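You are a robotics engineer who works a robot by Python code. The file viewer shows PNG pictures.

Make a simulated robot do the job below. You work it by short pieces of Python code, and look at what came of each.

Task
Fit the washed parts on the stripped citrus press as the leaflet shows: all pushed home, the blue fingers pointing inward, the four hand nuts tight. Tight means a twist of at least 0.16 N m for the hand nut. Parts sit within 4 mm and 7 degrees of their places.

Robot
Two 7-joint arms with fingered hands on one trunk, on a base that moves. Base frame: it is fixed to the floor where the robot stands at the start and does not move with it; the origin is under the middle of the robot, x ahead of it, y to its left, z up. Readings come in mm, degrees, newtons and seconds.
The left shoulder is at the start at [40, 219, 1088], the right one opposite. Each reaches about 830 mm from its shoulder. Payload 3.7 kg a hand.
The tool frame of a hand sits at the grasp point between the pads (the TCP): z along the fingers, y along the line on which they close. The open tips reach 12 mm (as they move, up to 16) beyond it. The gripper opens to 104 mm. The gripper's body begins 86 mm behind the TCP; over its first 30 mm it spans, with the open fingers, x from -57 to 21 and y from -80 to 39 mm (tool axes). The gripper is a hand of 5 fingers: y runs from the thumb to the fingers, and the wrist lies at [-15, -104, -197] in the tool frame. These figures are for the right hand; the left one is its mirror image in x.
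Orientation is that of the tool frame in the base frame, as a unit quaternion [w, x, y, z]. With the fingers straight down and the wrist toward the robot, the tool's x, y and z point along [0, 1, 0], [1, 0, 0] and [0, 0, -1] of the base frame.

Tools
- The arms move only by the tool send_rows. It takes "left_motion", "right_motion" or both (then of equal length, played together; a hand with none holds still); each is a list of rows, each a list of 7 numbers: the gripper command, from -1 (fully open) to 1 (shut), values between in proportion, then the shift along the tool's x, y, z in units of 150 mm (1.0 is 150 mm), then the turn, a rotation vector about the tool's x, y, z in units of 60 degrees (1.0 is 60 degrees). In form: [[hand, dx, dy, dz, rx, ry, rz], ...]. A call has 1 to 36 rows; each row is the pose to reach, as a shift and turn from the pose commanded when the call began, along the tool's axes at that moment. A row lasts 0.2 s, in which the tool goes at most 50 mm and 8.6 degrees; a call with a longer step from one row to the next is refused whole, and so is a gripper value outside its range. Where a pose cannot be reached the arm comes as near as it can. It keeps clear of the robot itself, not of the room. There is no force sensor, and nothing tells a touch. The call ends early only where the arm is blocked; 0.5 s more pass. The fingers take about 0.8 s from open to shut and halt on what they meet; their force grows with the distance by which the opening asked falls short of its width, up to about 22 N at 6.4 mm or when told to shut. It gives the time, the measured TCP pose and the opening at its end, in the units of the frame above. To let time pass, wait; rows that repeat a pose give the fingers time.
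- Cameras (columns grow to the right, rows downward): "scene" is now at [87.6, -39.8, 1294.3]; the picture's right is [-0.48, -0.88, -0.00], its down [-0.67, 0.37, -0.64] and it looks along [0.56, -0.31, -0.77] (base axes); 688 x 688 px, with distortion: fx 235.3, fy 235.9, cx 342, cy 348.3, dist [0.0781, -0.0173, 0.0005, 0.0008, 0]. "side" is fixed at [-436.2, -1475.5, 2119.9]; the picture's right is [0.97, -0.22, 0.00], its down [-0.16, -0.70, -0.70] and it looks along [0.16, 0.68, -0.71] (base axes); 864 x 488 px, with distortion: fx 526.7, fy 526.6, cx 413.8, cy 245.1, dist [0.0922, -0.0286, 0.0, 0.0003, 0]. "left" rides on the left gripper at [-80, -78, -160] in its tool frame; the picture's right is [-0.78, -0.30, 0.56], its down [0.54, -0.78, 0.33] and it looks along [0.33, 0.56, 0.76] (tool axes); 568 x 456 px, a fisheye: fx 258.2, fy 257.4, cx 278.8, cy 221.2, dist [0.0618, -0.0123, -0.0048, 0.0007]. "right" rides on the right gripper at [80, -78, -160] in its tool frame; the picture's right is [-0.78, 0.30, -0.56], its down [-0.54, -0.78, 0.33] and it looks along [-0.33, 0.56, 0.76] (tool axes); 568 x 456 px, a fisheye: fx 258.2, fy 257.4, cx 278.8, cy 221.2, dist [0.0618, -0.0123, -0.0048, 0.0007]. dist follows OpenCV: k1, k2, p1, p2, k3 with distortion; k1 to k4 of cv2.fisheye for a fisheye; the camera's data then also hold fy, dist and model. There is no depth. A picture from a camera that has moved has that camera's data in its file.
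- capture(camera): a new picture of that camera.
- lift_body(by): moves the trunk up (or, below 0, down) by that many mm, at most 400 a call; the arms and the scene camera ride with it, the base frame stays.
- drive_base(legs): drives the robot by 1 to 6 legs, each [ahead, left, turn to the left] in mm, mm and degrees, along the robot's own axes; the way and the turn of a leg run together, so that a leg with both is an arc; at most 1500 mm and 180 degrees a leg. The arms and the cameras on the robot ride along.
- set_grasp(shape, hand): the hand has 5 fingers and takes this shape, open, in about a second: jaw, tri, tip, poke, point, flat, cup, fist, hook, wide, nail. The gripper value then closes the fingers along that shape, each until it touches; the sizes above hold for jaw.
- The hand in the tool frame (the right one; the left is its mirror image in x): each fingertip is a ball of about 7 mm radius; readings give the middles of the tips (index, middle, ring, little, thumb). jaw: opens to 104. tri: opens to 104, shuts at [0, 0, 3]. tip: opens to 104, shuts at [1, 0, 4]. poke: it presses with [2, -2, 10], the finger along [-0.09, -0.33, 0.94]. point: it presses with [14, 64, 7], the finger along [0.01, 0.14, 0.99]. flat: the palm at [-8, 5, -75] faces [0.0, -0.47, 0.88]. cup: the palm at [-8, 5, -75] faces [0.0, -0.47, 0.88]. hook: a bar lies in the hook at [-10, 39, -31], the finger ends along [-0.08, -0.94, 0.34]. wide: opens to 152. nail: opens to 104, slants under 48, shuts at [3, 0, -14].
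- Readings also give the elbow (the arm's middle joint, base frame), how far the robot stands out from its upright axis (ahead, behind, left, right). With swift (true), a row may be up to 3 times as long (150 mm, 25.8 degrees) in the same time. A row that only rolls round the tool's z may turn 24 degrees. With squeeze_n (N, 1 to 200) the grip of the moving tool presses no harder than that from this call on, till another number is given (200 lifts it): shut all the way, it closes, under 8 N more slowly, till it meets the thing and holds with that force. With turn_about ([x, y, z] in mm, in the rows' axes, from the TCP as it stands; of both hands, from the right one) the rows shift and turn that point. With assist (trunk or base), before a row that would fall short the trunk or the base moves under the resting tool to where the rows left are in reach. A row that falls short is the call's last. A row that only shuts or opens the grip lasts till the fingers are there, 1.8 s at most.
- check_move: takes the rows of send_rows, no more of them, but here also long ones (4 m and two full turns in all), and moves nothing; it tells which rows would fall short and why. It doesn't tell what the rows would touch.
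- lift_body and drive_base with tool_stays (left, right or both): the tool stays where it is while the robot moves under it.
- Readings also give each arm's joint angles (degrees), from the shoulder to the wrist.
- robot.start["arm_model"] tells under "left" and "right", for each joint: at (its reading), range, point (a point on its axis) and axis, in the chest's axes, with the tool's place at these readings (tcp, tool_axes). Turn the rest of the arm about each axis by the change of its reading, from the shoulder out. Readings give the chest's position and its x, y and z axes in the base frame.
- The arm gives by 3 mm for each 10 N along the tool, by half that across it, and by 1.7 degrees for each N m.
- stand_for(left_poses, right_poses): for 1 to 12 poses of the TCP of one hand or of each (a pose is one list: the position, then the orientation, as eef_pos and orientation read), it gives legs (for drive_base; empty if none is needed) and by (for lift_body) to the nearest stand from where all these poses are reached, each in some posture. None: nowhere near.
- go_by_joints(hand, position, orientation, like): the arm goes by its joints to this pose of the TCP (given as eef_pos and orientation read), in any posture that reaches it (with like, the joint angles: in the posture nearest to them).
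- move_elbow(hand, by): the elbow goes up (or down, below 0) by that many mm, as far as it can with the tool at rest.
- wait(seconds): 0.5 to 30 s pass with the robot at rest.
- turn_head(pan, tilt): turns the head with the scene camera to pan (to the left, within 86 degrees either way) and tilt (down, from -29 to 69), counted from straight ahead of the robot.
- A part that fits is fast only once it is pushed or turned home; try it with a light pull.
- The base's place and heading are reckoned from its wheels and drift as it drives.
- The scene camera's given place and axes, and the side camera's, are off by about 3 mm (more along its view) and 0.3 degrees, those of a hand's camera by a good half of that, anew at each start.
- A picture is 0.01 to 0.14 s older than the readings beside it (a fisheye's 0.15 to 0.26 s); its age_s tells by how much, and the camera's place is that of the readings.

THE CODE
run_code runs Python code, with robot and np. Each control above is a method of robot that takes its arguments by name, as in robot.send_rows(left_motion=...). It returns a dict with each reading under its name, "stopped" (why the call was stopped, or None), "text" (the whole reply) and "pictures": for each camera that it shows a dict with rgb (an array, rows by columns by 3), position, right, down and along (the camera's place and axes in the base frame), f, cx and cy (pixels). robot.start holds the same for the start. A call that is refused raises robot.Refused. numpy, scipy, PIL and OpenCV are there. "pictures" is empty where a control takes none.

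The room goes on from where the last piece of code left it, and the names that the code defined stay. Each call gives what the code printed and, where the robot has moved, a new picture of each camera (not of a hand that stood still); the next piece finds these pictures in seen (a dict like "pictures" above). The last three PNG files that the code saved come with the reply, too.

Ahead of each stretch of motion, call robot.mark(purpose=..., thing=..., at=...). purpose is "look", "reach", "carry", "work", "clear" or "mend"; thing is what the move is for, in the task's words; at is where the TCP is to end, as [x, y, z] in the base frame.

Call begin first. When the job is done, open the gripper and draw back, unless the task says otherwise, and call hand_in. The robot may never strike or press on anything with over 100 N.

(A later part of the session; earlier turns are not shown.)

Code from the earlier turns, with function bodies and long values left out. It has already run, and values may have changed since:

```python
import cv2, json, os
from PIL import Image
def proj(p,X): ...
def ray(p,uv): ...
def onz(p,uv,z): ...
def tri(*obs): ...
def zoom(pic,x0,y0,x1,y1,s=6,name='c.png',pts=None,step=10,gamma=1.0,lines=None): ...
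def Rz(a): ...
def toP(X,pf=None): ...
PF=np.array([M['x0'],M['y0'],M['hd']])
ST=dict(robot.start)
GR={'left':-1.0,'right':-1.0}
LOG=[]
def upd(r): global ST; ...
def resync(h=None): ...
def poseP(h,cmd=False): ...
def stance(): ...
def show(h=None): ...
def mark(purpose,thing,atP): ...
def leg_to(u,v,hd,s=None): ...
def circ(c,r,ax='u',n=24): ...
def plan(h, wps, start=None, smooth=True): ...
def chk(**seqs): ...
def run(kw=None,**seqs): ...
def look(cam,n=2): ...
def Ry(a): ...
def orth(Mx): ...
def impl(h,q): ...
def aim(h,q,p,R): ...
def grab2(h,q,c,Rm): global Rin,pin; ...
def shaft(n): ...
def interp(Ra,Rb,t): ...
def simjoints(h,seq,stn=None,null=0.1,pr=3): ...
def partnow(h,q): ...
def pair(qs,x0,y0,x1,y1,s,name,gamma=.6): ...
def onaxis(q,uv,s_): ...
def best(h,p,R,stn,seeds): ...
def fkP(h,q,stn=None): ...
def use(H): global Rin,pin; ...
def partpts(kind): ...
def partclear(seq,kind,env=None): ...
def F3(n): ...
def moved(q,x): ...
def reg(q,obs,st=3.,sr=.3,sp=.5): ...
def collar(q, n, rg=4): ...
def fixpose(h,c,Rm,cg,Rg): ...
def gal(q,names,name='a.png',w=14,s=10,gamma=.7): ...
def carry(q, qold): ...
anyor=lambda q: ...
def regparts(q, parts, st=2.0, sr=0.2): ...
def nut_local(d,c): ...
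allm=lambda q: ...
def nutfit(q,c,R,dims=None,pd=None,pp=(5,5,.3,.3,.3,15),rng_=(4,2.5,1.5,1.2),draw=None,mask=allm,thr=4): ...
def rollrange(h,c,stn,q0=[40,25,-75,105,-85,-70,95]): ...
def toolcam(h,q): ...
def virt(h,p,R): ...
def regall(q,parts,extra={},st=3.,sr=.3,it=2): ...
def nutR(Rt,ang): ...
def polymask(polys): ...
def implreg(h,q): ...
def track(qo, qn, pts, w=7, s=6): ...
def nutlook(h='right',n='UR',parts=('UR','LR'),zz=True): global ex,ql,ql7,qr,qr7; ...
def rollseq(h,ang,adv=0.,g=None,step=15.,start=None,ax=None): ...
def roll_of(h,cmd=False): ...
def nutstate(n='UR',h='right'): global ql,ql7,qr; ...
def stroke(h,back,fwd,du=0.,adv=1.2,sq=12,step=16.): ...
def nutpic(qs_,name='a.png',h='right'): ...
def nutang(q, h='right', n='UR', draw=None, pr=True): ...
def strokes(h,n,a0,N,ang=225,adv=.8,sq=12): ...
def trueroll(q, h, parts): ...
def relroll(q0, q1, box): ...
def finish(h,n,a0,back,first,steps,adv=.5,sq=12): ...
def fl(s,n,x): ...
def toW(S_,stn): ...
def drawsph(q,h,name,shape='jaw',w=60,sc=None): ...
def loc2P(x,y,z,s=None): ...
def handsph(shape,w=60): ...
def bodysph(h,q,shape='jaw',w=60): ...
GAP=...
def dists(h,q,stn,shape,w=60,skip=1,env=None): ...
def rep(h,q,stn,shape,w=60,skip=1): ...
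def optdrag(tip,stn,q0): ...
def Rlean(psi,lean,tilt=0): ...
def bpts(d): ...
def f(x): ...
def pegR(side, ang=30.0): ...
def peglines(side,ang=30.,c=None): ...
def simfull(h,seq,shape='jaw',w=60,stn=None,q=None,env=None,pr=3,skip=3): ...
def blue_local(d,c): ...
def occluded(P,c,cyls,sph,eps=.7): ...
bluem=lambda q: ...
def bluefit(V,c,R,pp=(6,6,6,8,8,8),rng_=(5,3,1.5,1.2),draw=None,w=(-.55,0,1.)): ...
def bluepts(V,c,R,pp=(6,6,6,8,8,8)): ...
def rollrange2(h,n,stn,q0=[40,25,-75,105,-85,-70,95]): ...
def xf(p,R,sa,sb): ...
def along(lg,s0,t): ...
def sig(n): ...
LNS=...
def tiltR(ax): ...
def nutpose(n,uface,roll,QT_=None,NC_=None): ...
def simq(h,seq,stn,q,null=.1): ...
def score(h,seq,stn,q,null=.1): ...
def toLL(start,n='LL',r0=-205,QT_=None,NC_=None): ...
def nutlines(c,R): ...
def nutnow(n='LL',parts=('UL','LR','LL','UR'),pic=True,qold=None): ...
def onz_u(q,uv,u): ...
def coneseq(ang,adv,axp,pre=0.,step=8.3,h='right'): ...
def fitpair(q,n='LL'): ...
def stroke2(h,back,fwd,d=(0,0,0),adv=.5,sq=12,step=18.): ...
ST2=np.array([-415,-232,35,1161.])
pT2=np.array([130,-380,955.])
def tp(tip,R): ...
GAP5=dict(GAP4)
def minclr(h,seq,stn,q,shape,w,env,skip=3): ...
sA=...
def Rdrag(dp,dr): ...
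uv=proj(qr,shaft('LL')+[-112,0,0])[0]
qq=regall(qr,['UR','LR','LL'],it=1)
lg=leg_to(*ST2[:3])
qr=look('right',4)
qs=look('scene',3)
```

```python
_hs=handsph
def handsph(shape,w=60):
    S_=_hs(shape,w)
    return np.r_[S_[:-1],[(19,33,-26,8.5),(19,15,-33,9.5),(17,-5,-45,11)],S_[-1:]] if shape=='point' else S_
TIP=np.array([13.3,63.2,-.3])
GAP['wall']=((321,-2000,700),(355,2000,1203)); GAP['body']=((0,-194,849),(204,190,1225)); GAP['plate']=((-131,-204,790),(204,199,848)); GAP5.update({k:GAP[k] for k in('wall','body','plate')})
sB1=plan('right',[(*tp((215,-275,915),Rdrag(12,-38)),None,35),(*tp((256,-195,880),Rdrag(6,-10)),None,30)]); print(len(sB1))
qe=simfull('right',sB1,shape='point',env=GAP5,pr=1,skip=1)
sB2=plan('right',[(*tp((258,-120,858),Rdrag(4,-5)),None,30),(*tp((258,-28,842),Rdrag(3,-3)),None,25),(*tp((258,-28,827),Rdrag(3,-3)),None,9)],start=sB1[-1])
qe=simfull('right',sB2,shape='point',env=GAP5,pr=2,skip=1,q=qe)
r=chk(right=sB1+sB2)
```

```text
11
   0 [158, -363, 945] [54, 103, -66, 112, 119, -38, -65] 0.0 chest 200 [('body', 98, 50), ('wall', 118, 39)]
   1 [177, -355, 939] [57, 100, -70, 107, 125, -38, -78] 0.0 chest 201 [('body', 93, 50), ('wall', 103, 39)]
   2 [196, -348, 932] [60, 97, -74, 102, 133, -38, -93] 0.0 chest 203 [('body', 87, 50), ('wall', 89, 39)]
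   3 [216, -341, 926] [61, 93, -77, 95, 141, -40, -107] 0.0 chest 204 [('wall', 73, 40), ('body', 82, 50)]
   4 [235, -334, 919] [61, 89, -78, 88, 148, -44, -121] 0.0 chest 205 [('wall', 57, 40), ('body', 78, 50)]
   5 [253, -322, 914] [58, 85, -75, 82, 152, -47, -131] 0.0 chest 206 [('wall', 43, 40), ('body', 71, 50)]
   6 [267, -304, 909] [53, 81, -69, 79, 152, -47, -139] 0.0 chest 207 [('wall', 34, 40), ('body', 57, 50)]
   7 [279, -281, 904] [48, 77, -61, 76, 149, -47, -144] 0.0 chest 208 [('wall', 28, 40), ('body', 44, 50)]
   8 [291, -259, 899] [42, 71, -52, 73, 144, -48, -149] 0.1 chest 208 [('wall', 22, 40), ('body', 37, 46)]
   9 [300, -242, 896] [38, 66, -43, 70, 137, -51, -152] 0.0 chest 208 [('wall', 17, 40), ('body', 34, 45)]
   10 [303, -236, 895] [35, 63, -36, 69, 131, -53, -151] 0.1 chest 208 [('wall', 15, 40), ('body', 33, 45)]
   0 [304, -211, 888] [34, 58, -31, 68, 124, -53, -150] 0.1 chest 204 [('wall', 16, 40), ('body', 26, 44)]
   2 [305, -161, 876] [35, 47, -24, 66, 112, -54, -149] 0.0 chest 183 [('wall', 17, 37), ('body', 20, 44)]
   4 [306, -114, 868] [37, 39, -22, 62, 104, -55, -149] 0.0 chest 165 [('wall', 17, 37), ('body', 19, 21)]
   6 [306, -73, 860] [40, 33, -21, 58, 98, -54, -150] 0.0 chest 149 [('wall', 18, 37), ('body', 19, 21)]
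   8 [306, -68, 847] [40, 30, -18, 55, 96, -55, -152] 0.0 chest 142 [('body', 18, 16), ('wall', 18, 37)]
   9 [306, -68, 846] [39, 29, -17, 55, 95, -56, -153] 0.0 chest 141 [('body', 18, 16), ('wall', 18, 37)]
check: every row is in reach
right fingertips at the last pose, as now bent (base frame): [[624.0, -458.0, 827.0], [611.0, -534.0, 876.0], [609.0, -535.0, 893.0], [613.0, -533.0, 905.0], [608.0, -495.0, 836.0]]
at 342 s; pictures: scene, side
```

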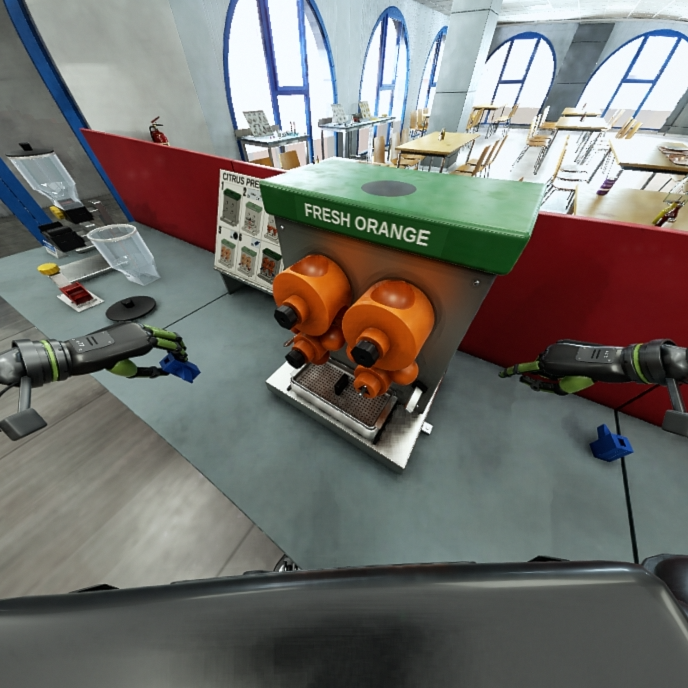

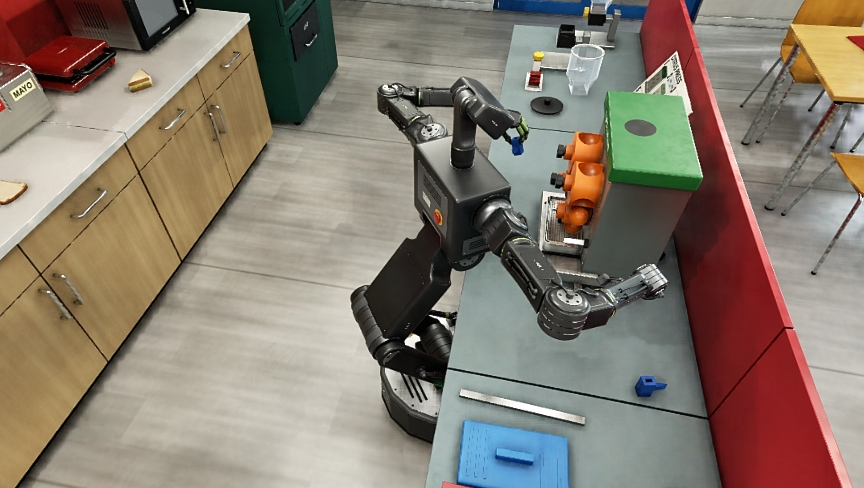

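```python
sB1=plan('right',[(*tp((210,-278,915),Rdrag(12,-38)),None,35),(*tp((248,-200,880),Rdrag(6,-10)),None,28)])
print(minclr('right',sB1,stance(),np.array(ST['right_joint angles'],float),'point',0,GAP5,1))
mark('reach','hand nut 4',tp((258,-28,827),Rdrag(3,-3))[0])
r=run(right=sB1); show('right')
qr=look('right',5); Image.fromarray((255*(qr['rgb']/255.)**.7).astype(np.uint8)).save('a.png')
uv=proj(qr,[258,-25,815])[0]; print(uv,qr['position'])
zoom(qr,uv[0]-60,uv[1]-60,uv[0]+60,uv[1]+60,7,'b.png',pts=[[258,-25,821]],lines=LNS+[np.linspace((201,-199,799.3),(201,199,799.3),20)],gamma=.55)
```

```text
(23, 'wall', 10, 40)
right P [ 295.  -242.4  895.5] err [-0.4 -1.1  0.6] [-0.2  0.  -0.2] w 96.1 q [  46.   70.  -58.   73.  148.  -46. -159.] elb [  -6.3 -569.5 1085.5] (208, 'wall', 31)
stance [-408.6 -231.2   35.2 1164.6] t 344.4
[261.9 180.6] [ 213.2 -418.   908.3]
at 344 s; pictures: scene, right, side, a.png, b.png
```

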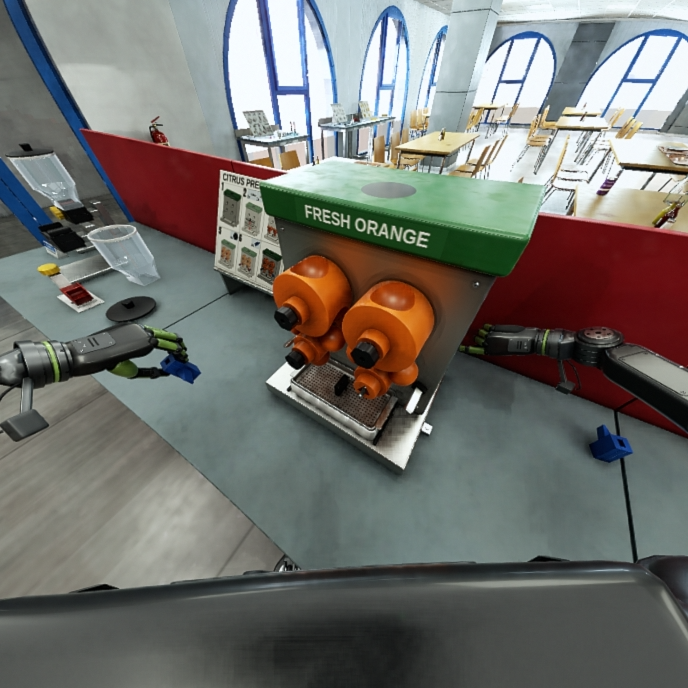

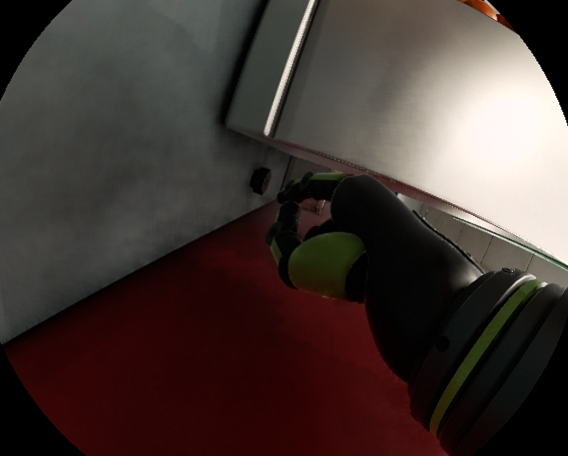

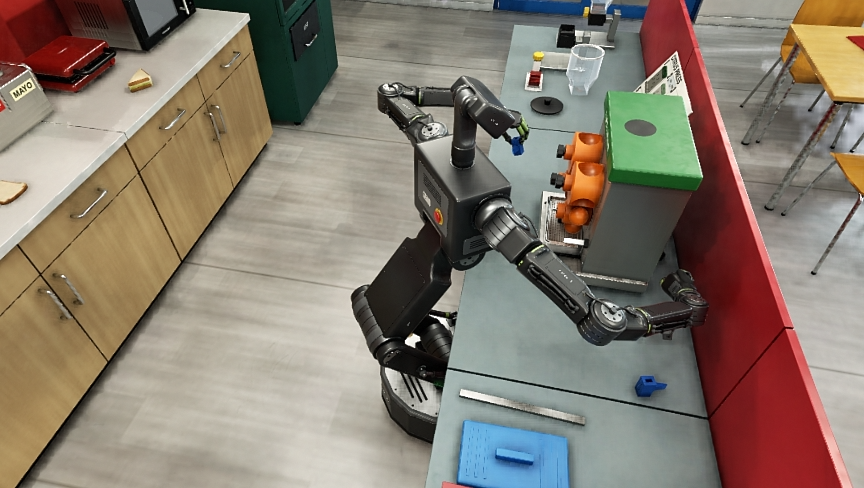

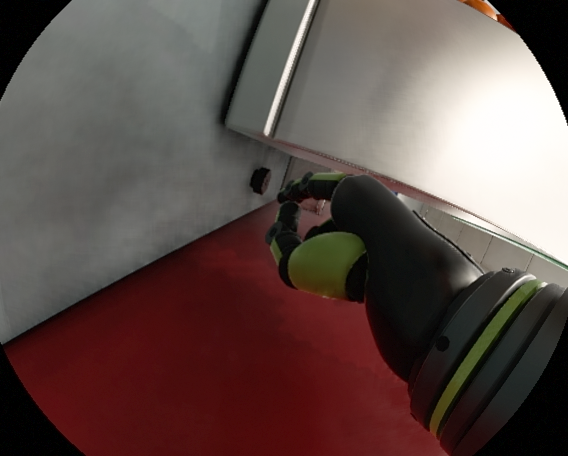

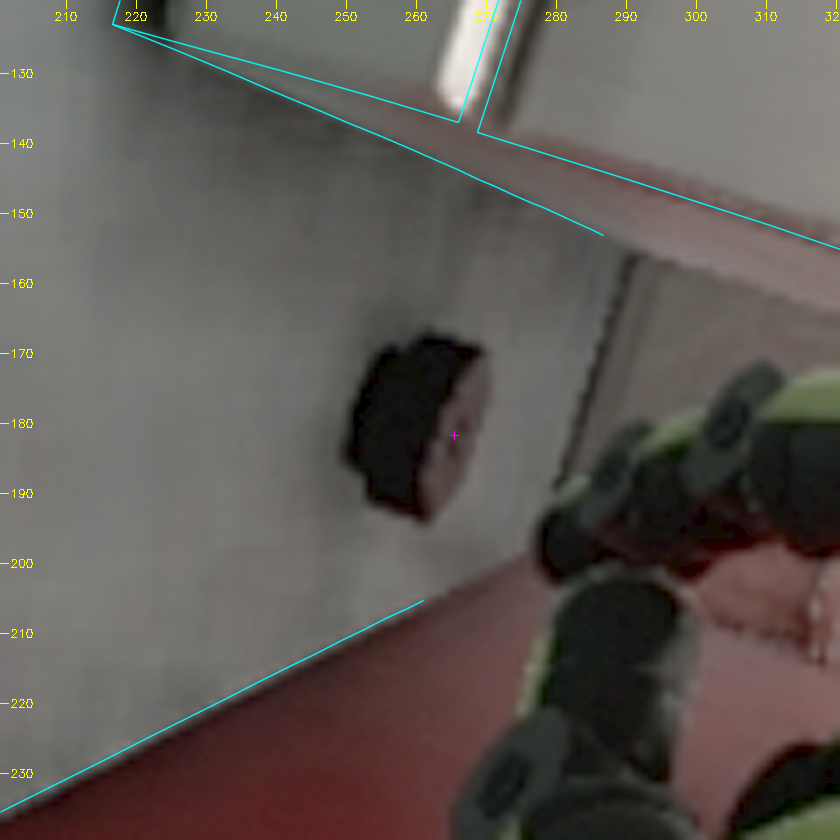

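```python
qn4a=qr; print(ST['right_fingertips'])
print('by top plane',onz(qr,(265.7,181.5),821.))
for a in(0,20,40):
    c,R_,d=nutfit(qr,np.array([258,-25,821.]),Rz(a),pp=(5,25,3,.3,.3,20),rng_=(3,2,1.5,1.2),draw='a.png',thr=3)
qd=look('side',6); uv=proj(qd,[258,-25,815])[0]; zoom(qd,uv[0]-20,uv[1]-18,uv[0]+20,uv[1]+18,22,'b.png',lines=nutlines(np.array([258,-25,821.]),np.eye(3))[:2],gamma=.7,step=5)
sB2=plan('right',[(*tp((257,-135,860),Rdrag(4,-6)),None,25),(*tp((258,-60,843),Rdrag(3,-3)),None,20)])
qe=simfull('right',sB2,shape='point',env=GAP5,pr=1,skip=1)
```

```text
[[14.1, 62.8, 0.3], [-9.8, -7.0, -56.9], [-25.1, -10.1, -63.4], [-37.3, -9.4, -67.8], [17.1, 31.3, -26.8]]
by top plane [257.6 -23.9 821. ]
part c [258.2 -26.6 822.3] axis [0.001, -0.001, 1.0] x [1.0, -0.027, -0.001] dims [20.2  1.   0.  14.   4.4] n 111 med 0.31
  corner at 58.4
part c [258.4 -26.9 822.4] axis [0.0, -0.001, 1.0] x [0.995, 0.097, -0.0] dims [20.2  1.   0.  14.   4.4] n 105 med 0.24
  corner at 5.6
part c [257.5 -29.1 822.9] axis [0.002, -0.0, 1.0] x [0.626, 0.78, -0.001] dims [20.2  1.  -0.  14.   4.4] n 111 med 0.28
  corner at 51.2
   0 [298, -219, 889] [40, 65, -48, 71, 140, -47, -157] 0.0 chest 208 [('wall', 21, 40), ('body', 22, 45)]
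   1 [301, -197, 883] [37, 59, -40, 69, 132, -48, -154] 0.0 chest 206 [('body', 18, 44), ('wall', 19, 37)]
   2 [304, -176, 877] [36, 54, -35, 67, 124, -50, -153] 0.1 chest 196 [('wall', 18, 37), ('body', 19, 44)]
   3 [305, -156, 873] [36, 49, -30, 66, 118, -51, -152] 0.1 chest 187 [('wall', 17, 37), ('body', 19, 44)]
   4 [305, -137, 869] [36, 45, -27, 64, 113, -52, -151] 0.0 chest 178 [('wall', 17, 37), ('body', 19, 21)]
   5 [305, -119, 865] [37, 41, -25, 63, 108, -53, -151] 0.0 chest 169 [('wall', 17, 37), ('body', 19, 21)]
   6 [305, -104, 863] [37, 38, -23, 61, 105, -53, -151] 0.0 chest 162 [('wall', 18, 37), ('body', 19, 21)]
   7 [306, -100, 862] [37, 37, -21, 61, 102, -54, -151] 0.0 chest 158 [('wall', 18, 37), ('body', 19, 21)]
at 344 s; pictures: a.png, b.png
```

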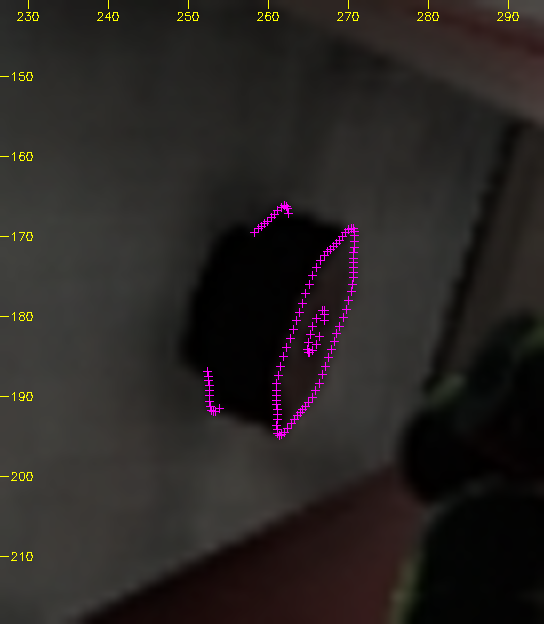

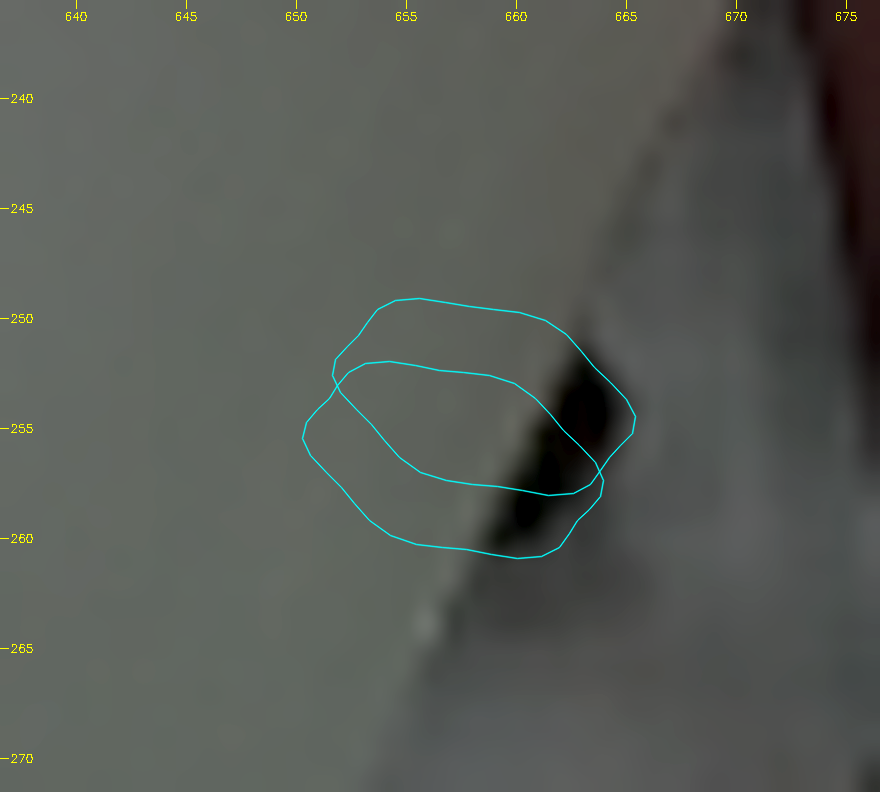

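```python
r=run(right=sB2); show('right'); print(rep('right',np.array(ST['right_joint angles']),stance(),'point'),ST['right_fingertips'])
qr=look('right',5); qn4b=qr
uv=proj(qr,[258,-28,815])[0]; print(uv,qr['position'])
pi_,Ri_=impl('right',qr); print('tip',pi_+Ri_@TIP)
zoom(qr,uv[0]-45,uv[1]-45,uv[0]+55,uv[1]+45,9,'b.png',pts=[[258,-28,821],pi_+Ri_@TIP],lines=LNS+[np.linspace((201,-199,799.3),(201,199,799.3),20)],gamma=.55)
qs=look('scene',4); zoom(qs,420,280,580,420,6,'a.png',gamma=.6)
```

```text
right P [305.  -99.3 862.2] err [-0.5  0.3  0.6] [-0.5  0.2  0. ] w 96.1 q [  46.   47.  -48.   62.  126.  -43. -156.] elb [  17.7 -466.4 1014.5] (183, 'wall', 24)
stance [-408.4 -229.4   35.2 1162.5] t 347.2
{'counter': (43, 28), 'wall': (18, 37), 'body': (18, 21), 'plate': (27, 44)} [[14.1, 62.8, 0.3], [-9.8, -7.0, -56.9], [-25.1, -10.1, -63.4], [-37.3, -9.4, -67.8], [17.1, 31.3, -26.8]]
[260.1 187.8] [ 230.1 -280.1  861.6]
tip [254.9 -60.9 842.9]
at 347 s; pictures: scene, right, side, b.png, a.png
```

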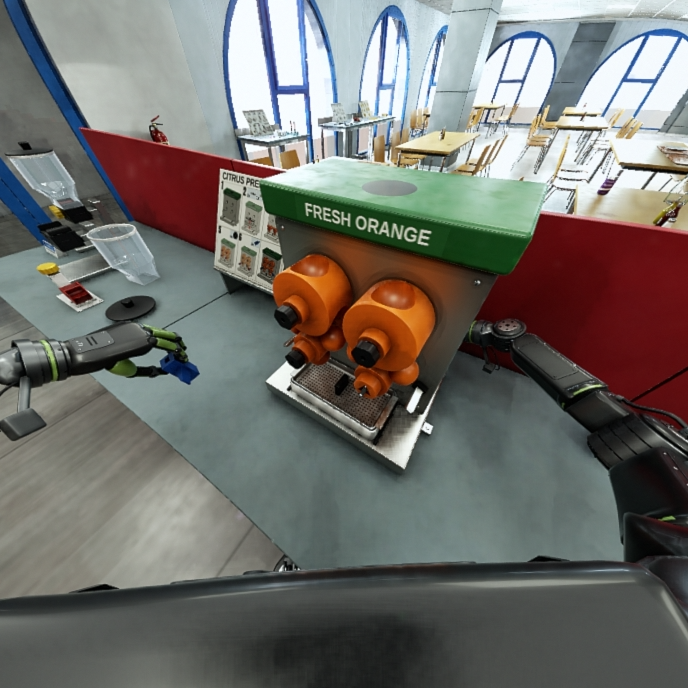

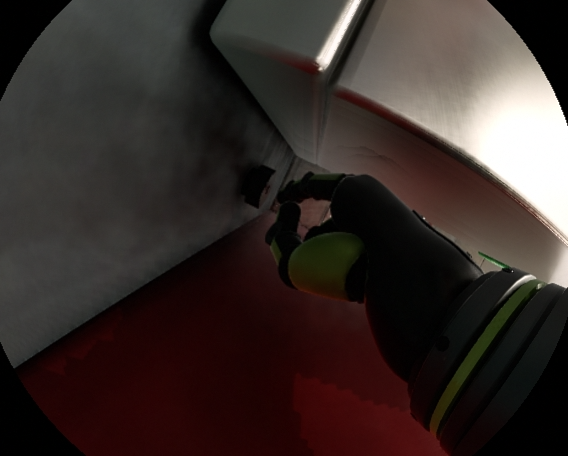

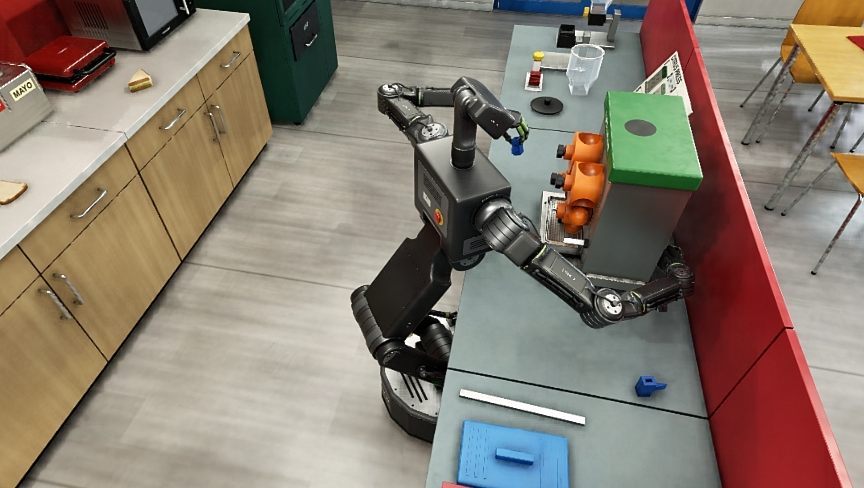

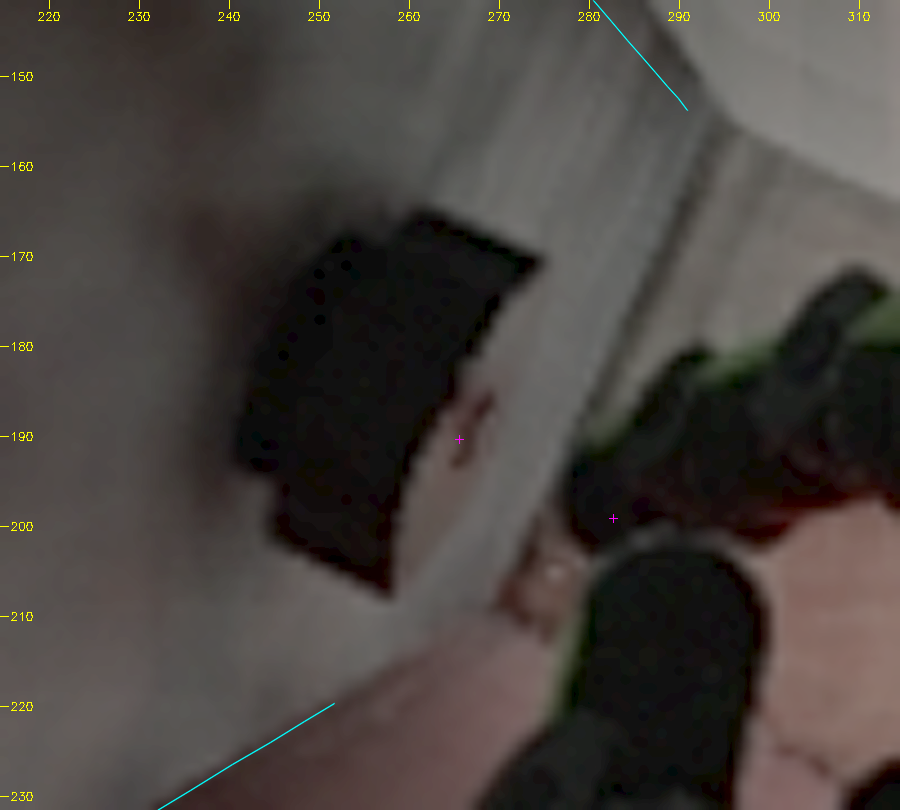

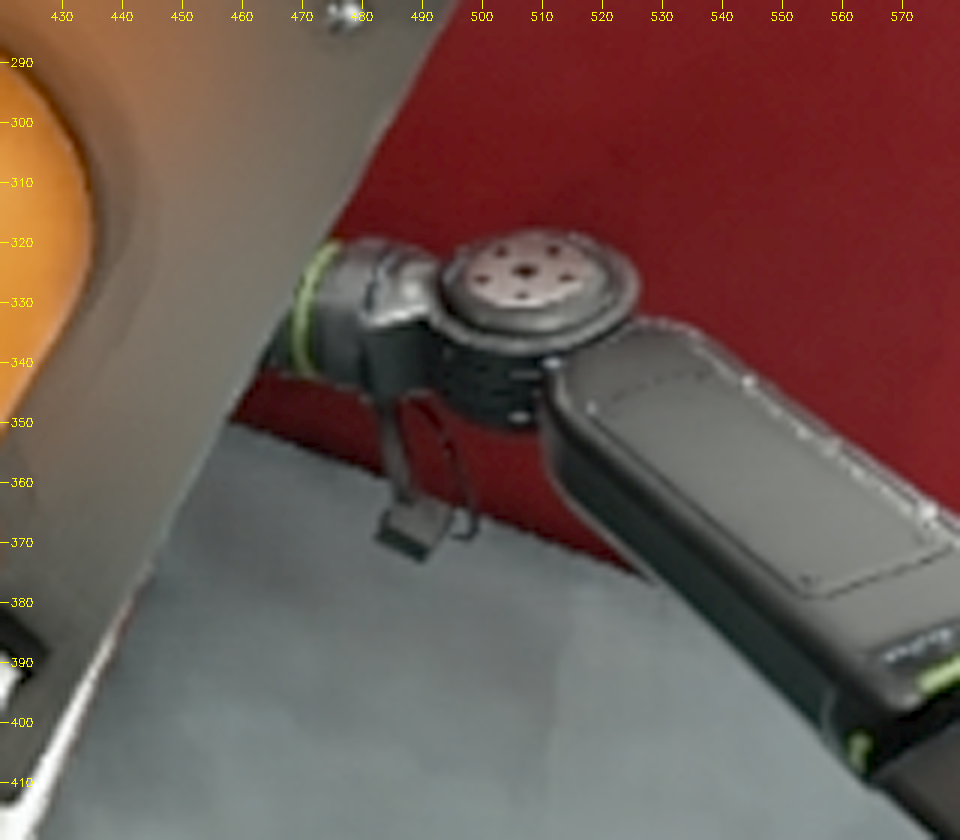

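```python
X,res=tri((qn4a,(265.7,181.5)),(qn4b,(266.7,189.2))); print('tri',X,res)
print('top plane',onz(qr,(266.7,189.2),821.),onz(qr,(266.7,189.2),822.))
a=np.arccos(ray(qr,(274.7,170.3))@ray(qr,(258.3,208.0))); print('range by width',[round(w/2/np.sin(a/2),1) for w in(40,41.5,42.6)])
for a0_ in(0,20,40):
    c,R_,d=nutfit([qn4a,qn4b],np.array([257,-26,822.]),Rz(a0_),pp=(5,25,3,.3,.3,20),rng_=(3,2,1.5,1.2),thr=3)
c,R_,d=nutfit([qn4b],c,R_,pp=(5,25,3,.3,.3,20),rng_=(3,2,1.5,1.2),thr=3,draw='a.png')
tipm=pi_+Ri_@TIP; rng=np.linalg.norm(tipm-qr['position']); tipc=qr['position']+ray(qr,(284.6,196.3))*rng; print('tip seen',tipc,'tool',Ri_.T@(tipc-pi_))
zoom(qr,268,176,308,216,22,'b.png',lines=[tipc+7*(np.outer(np.cos(np.linspace(0,6.3,30)),qr['right'])+np.outer(np.sin(np.linspace(0,6.3,30)),qr['down']))],gamma=.45,step=5)
print('wall base',[np.round(onz(qr,uv,799.3),1).tolist() for uv in((240,227.5),(100,312),(30,360))])
```

```text
tri [257.2 -24.5 821.1] [0.2, 0.4]
top plane [256.9 -24.1 821. ] [256.2 -30.4 822. ]
range by width [np.float64(251.8), np.float64(261.3), np.float64(268.2)]
part c [258.2 -18.8 820.6] axis [-0.003, -0.003, 1.0] x [0.999, -0.038, 0.003] dims [20.2  1.   0.  14.   4.4] n 203 med 0.35
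  corner at 57.8
part c [260.1 -18.8 820.4] axis [0.009, -0.014, 1.0] x [0.952, 0.307, -0.004] dims [20.2  1.   0.  14.   4.4] n 187 med 0.31
  corner at 17.9
part c [258.1 -19.7 820.6] axis [0.002, -0.006, 1.0] x [0.63, 0.776, 0.003] dims [20.2  1.  -0.  14.   4.4] n 202 med 0.32
  corner at 50.9
part c [255.7 -34.1 822.8] axis [0.018, 0.005, 1.0] x [0.774, 0.632, -0.018] dims [20.2  1.  -0.  14.   4.4] n 99 med 0.26
  corner at 39.2
tip seen [252.1 -60.6 843.4] tool [13.4 65.4 -2.2]
wall base [[323.7, 39.2, 799.3], [321.3, -201.0, 799.3], [323.0, -242.9, 799.3]]
at 347 s; pictures: a.png, b.png
```

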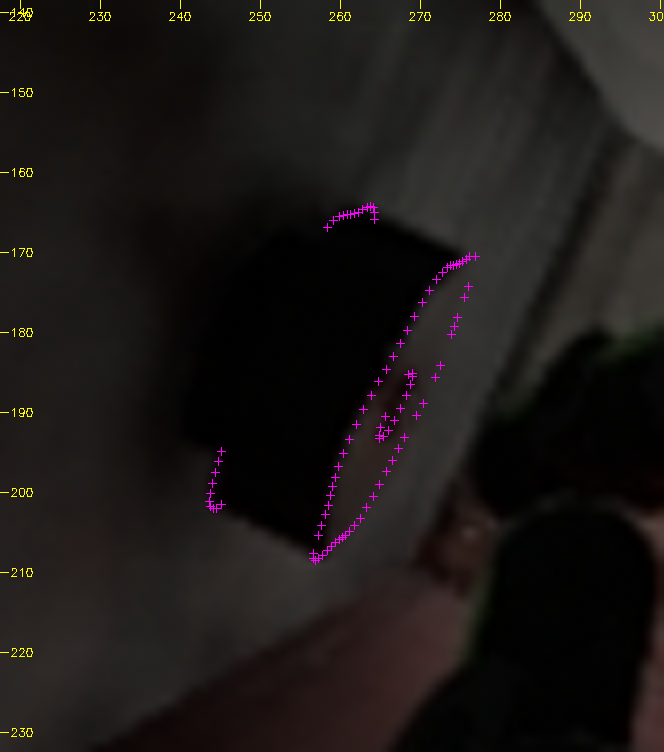

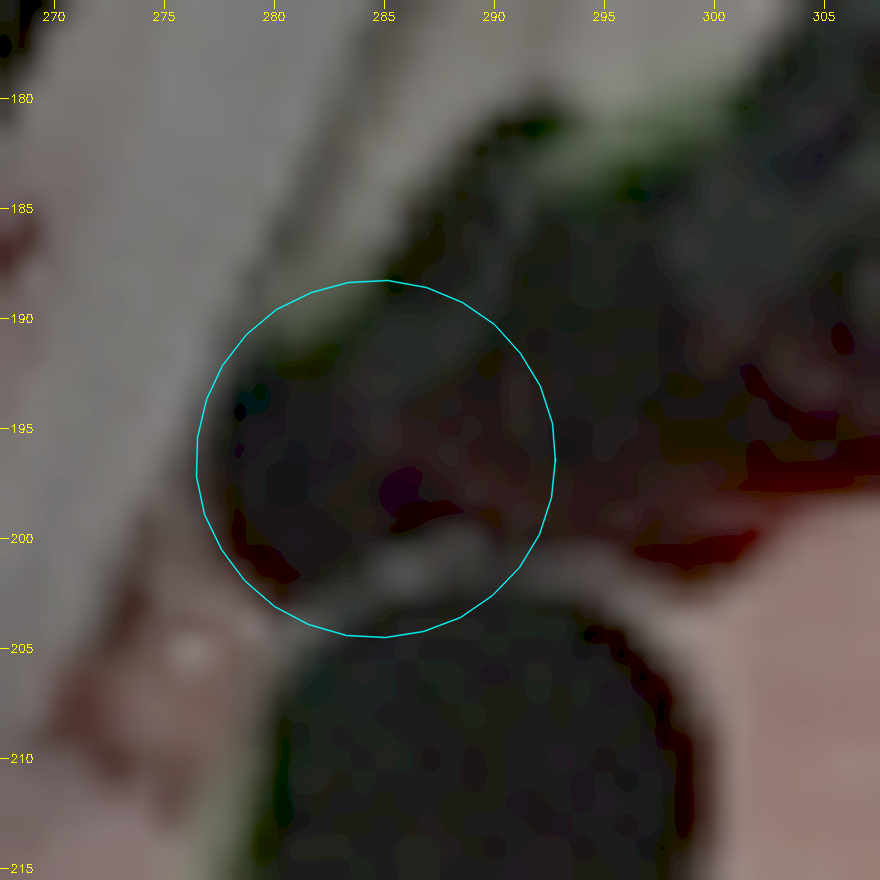

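```python
TIPC=Ri_.T@(tipc-pi_)
p,R=poseP('right',True); d=np.array([256.5,-21.5,824.3])-tipc; print(d)
s=plan('right',[(p+[d[0],d[1]-3,-5],None,None,15),(p+d*[1,1,0]+[0,0,-10],None,None,8),(p+d,None,None,4)],smooth=False)
print(minclr('right',s,stance(),np.array(ST['right_joint angles'],float),'point',0,GAP5,1))
r=run(right=s); show('right'); print(rep('right',np.array(ST['right_joint angles']),stance(),'point'),ST['right_fingertips'])
qr=look('right',5); qn4c=qr; pi_,Ri_=impl('right',qr); print('tip',pi_+Ri_@TIPC)
zoom(qr,240,160,330,240,10,'a.png',pts=[[257.2,-24.3,821],pi_+Ri_@TIPC],gamma=.5)
```

```text
[  4.4  39.1 -19.1]
(13, 'wall', 2, 37)
right P [308.4 -61.8 846. ] err [-1.5 -1.3  3.5] [-0.   0.5  0. ] w 96.1 q [  48.   39.  -47.   54.  124.  -43. -158.] elb [  19.5 -425.9 1002.7] (167, 'body', 15)
stance [-410.5 -230.    35.2 1161.2] t 349.1
{'counter': (23, 28), 'wall': (15, 37), 'body': (19, 16), 'plate': (22, 44)} [[10.1, 63.2, 0.5], [-9.8, -7.0, -56.9], [-25.1, -10.1, -63.4], [-37.3, -9.4, -67.8], [17.1, 31.3, -26.8]]
tip [258.2 -23.  827.7]
at 349 s; pictures: scene, right, side, a.png
```

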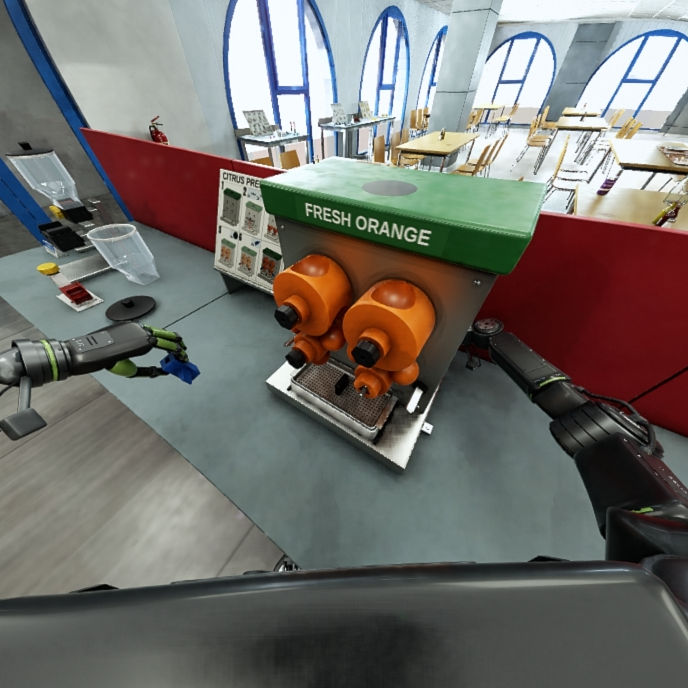

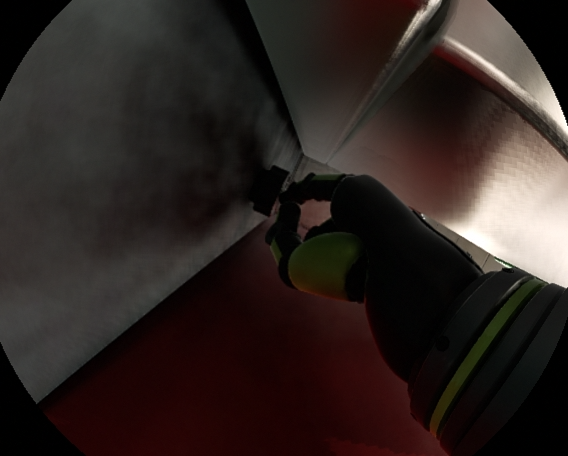

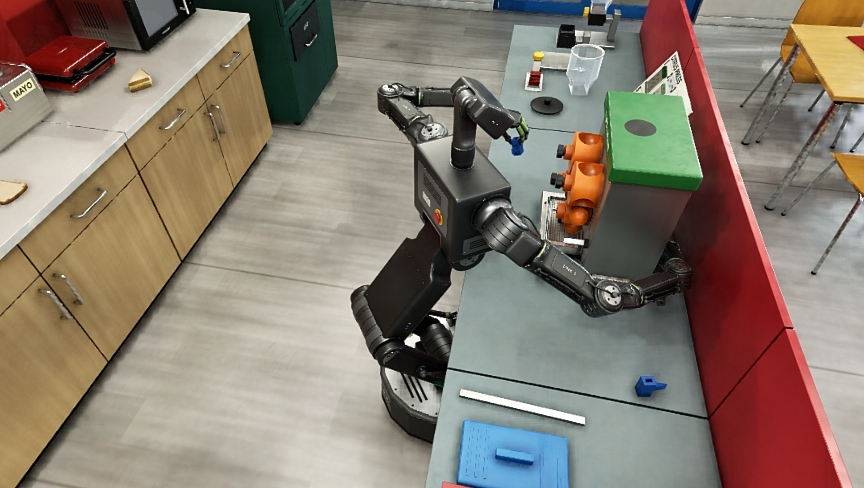

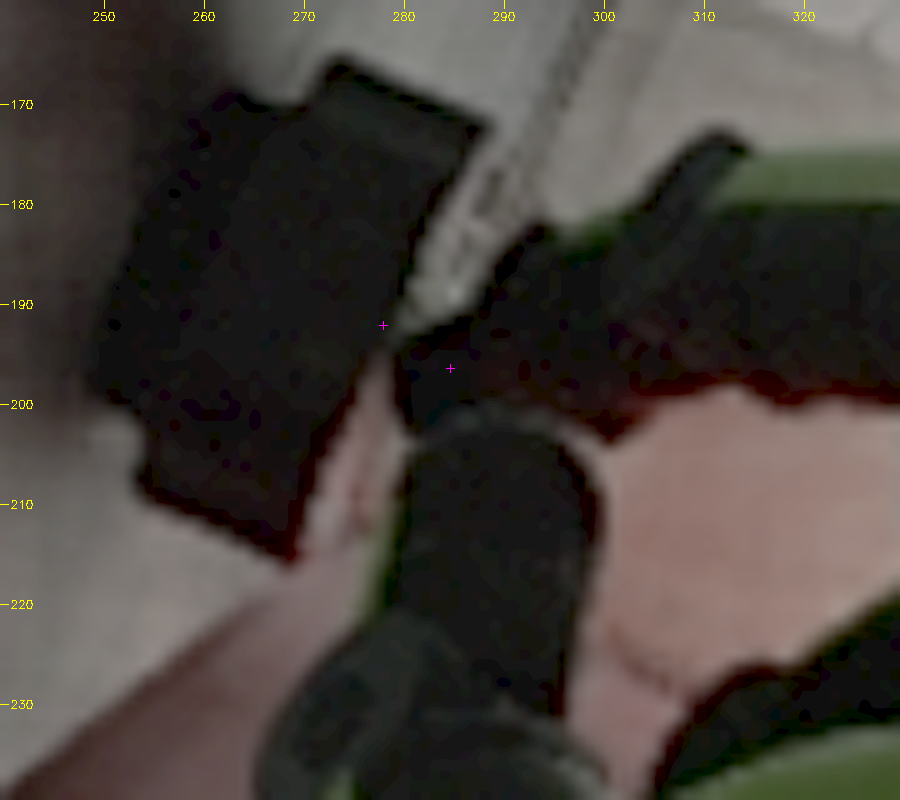

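```python
mark('work','hand nut 4',tp((240,-255,827),Rdrag(10,-10))[0])
p,R=poseP('right',True)
s=plan('right',[(p+[0,-5,1.5],None,None,6),(p+[-1,-35,1.5],None,None,8)],smooth=False)
r=run(right=s); show('right'); print(rep('right',np.array(ST['right_joint angles']),stance(),'point'),ST['right_fingertips'])
qr=look('right',5); qn4d=qr; pi_,Ri_=impl('right',qr); print('tip',pi_+Ri_@TIPC)
zoom(qr,240,160,330,240,10,'a.png',pts=[pi_+Ri_@TIPC],gamma=.5)
```

```text
right P [307.6 -93.7 848.5] err [-1.3  1.8  4.5] [0.2 0.5 0.1] w 0.0 q [  46.   44.  -47.   58.  128.  -44. -160.] elb [  16.1 -454.5 1004.7] (177, 'wall', 22)
stance [-410.8 -230.    35.2 1160.9] t 350.5
{'counter': (25, 28), 'wall': (17, 37), 'body': (20, 21), 'plate': (21, 44)} [[14.6, 62.8, 0.0], [-9.8, -7.0, -56.9], [-25.1, -10.1, -63.4], [-37.3, -9.4, -67.8], [17.1, 31.3, -26.8]]
tip [256.1 -54.6 828.7]
at 351 s; pictures: scene, right, side, a.png
```

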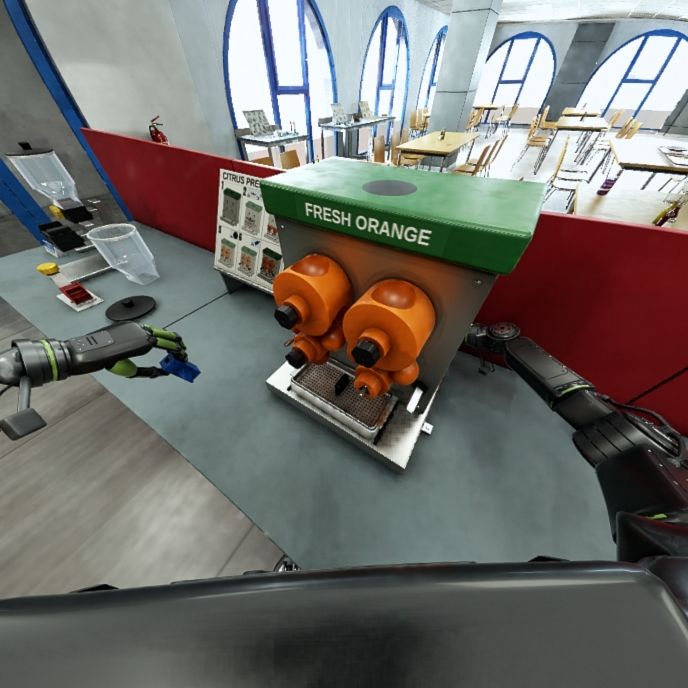

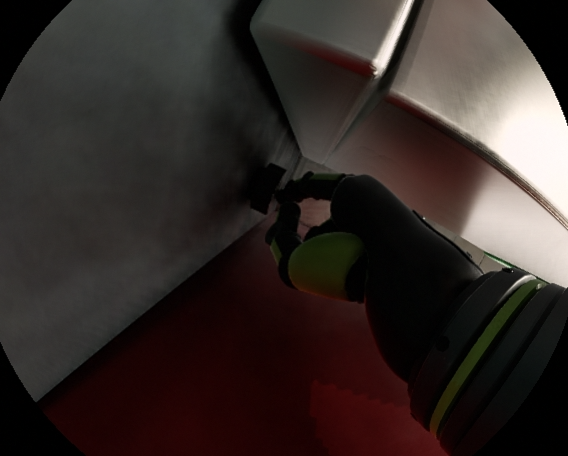

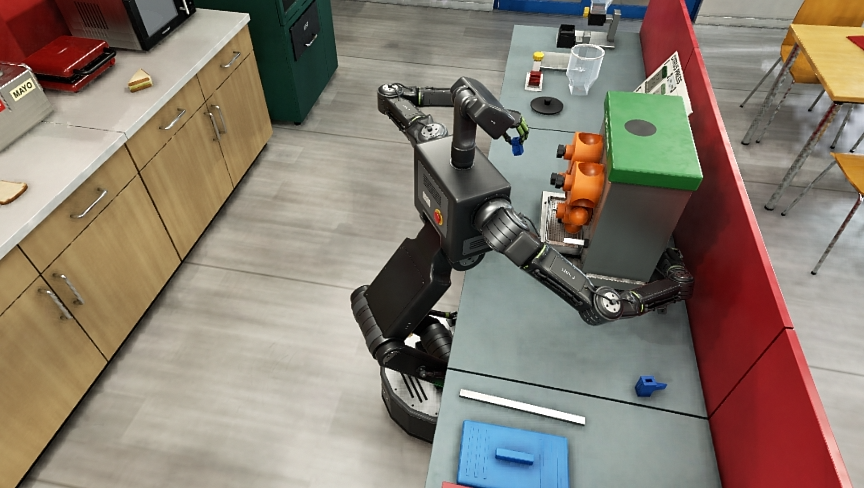

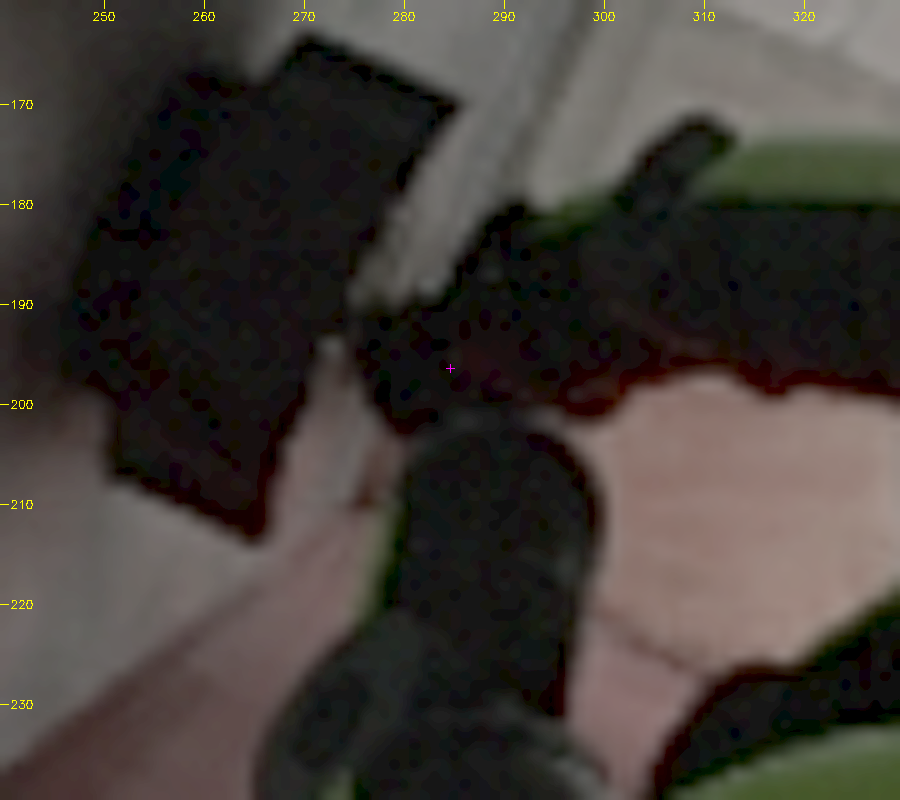

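```python
seenT=set()
for S in LOG[-40:]:
    if S['time'] in seenT or S['time']<343: continue
    seenT.add(S['time']); x,y,hd=S['robot x, y, heading']; c=toP(S['chest position']); stn=np.array([c[0],c[1],hd-PF[2],c[2]])
    p,R=fkP('right',np.array(S['right_joint angles']),stn); print(S['time'],toP(S['right_eef_pos']),'fk',p,'diff',toP(S['right_eef_pos'])-p,S['right_joint angles'],stn)
qs=look('scene',5); zoom(qs,430,300,540,400,9,'a.png',gamma=.6)
qd=look('side',5); zoom(qd,620,230,720,330,9,'b.png',gamma=.6)
im=np.concatenate([q['rgb'][160:240,240:330] for q in(qn4b,qn4c,qn4d)],1); Image.fromarray(cv2.resize((255*(im/255.)**.45).astype(np.uint8),None,fx=5,fy=5,interpolation=cv2.INTER_CUBIC)).save('c.png')
print([k for k in ST if 'chest' in k],[ST[k] for k in ST if 'chest' in k])
```

```text
344.4 [ 295.  -242.4  895.5] fk [ 295.1 -242.4  897.8] diff [-0.1  0.  -2.3] [45.8, 70.5, -58.3, 72.8, 148.2, -45.8, -159.0] [-408.6 -231.2   35.2 1164.6]
347.2 [305.  -99.3 862.2] fk [ 304.7 -100.4  864.4] diff [ 0.3  1.1 -2.2] [45.7, 47.2, -47.6, 62.3, 126.2, -42.6, -155.9] [-408.4 -229.4   35.2 1162.5]
349.1 [308.4 -61.8 846. ] fk [307.6 -62.8 845.6] diff [0.8 1.  0.4] [48.2, 39.4, -47.4, 53.7, 124.1, -43.2, -158.3] [-410.5 -230.    35.2 1161.2]
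350.5 [307.6 -93.7 848.5] fk [306.2 -95.3 847.7] diff [1.4 1.6 0.8] [45.6, 44.3, -46.9, 57.6, 127.5, -43.8, -159.5] [-410.8 -230.    35.2 1160.9]
['chest position', 'chest axes'] [[-66.9, -361.9, 1160.9], [[0.9827, 0.1852, -0.0007], [-0.1852, 0.9827, -0.0007], [0.0005, 0.0008, 1.0]]]
at 351 s; pictures: a.png, b.png, c.png
```

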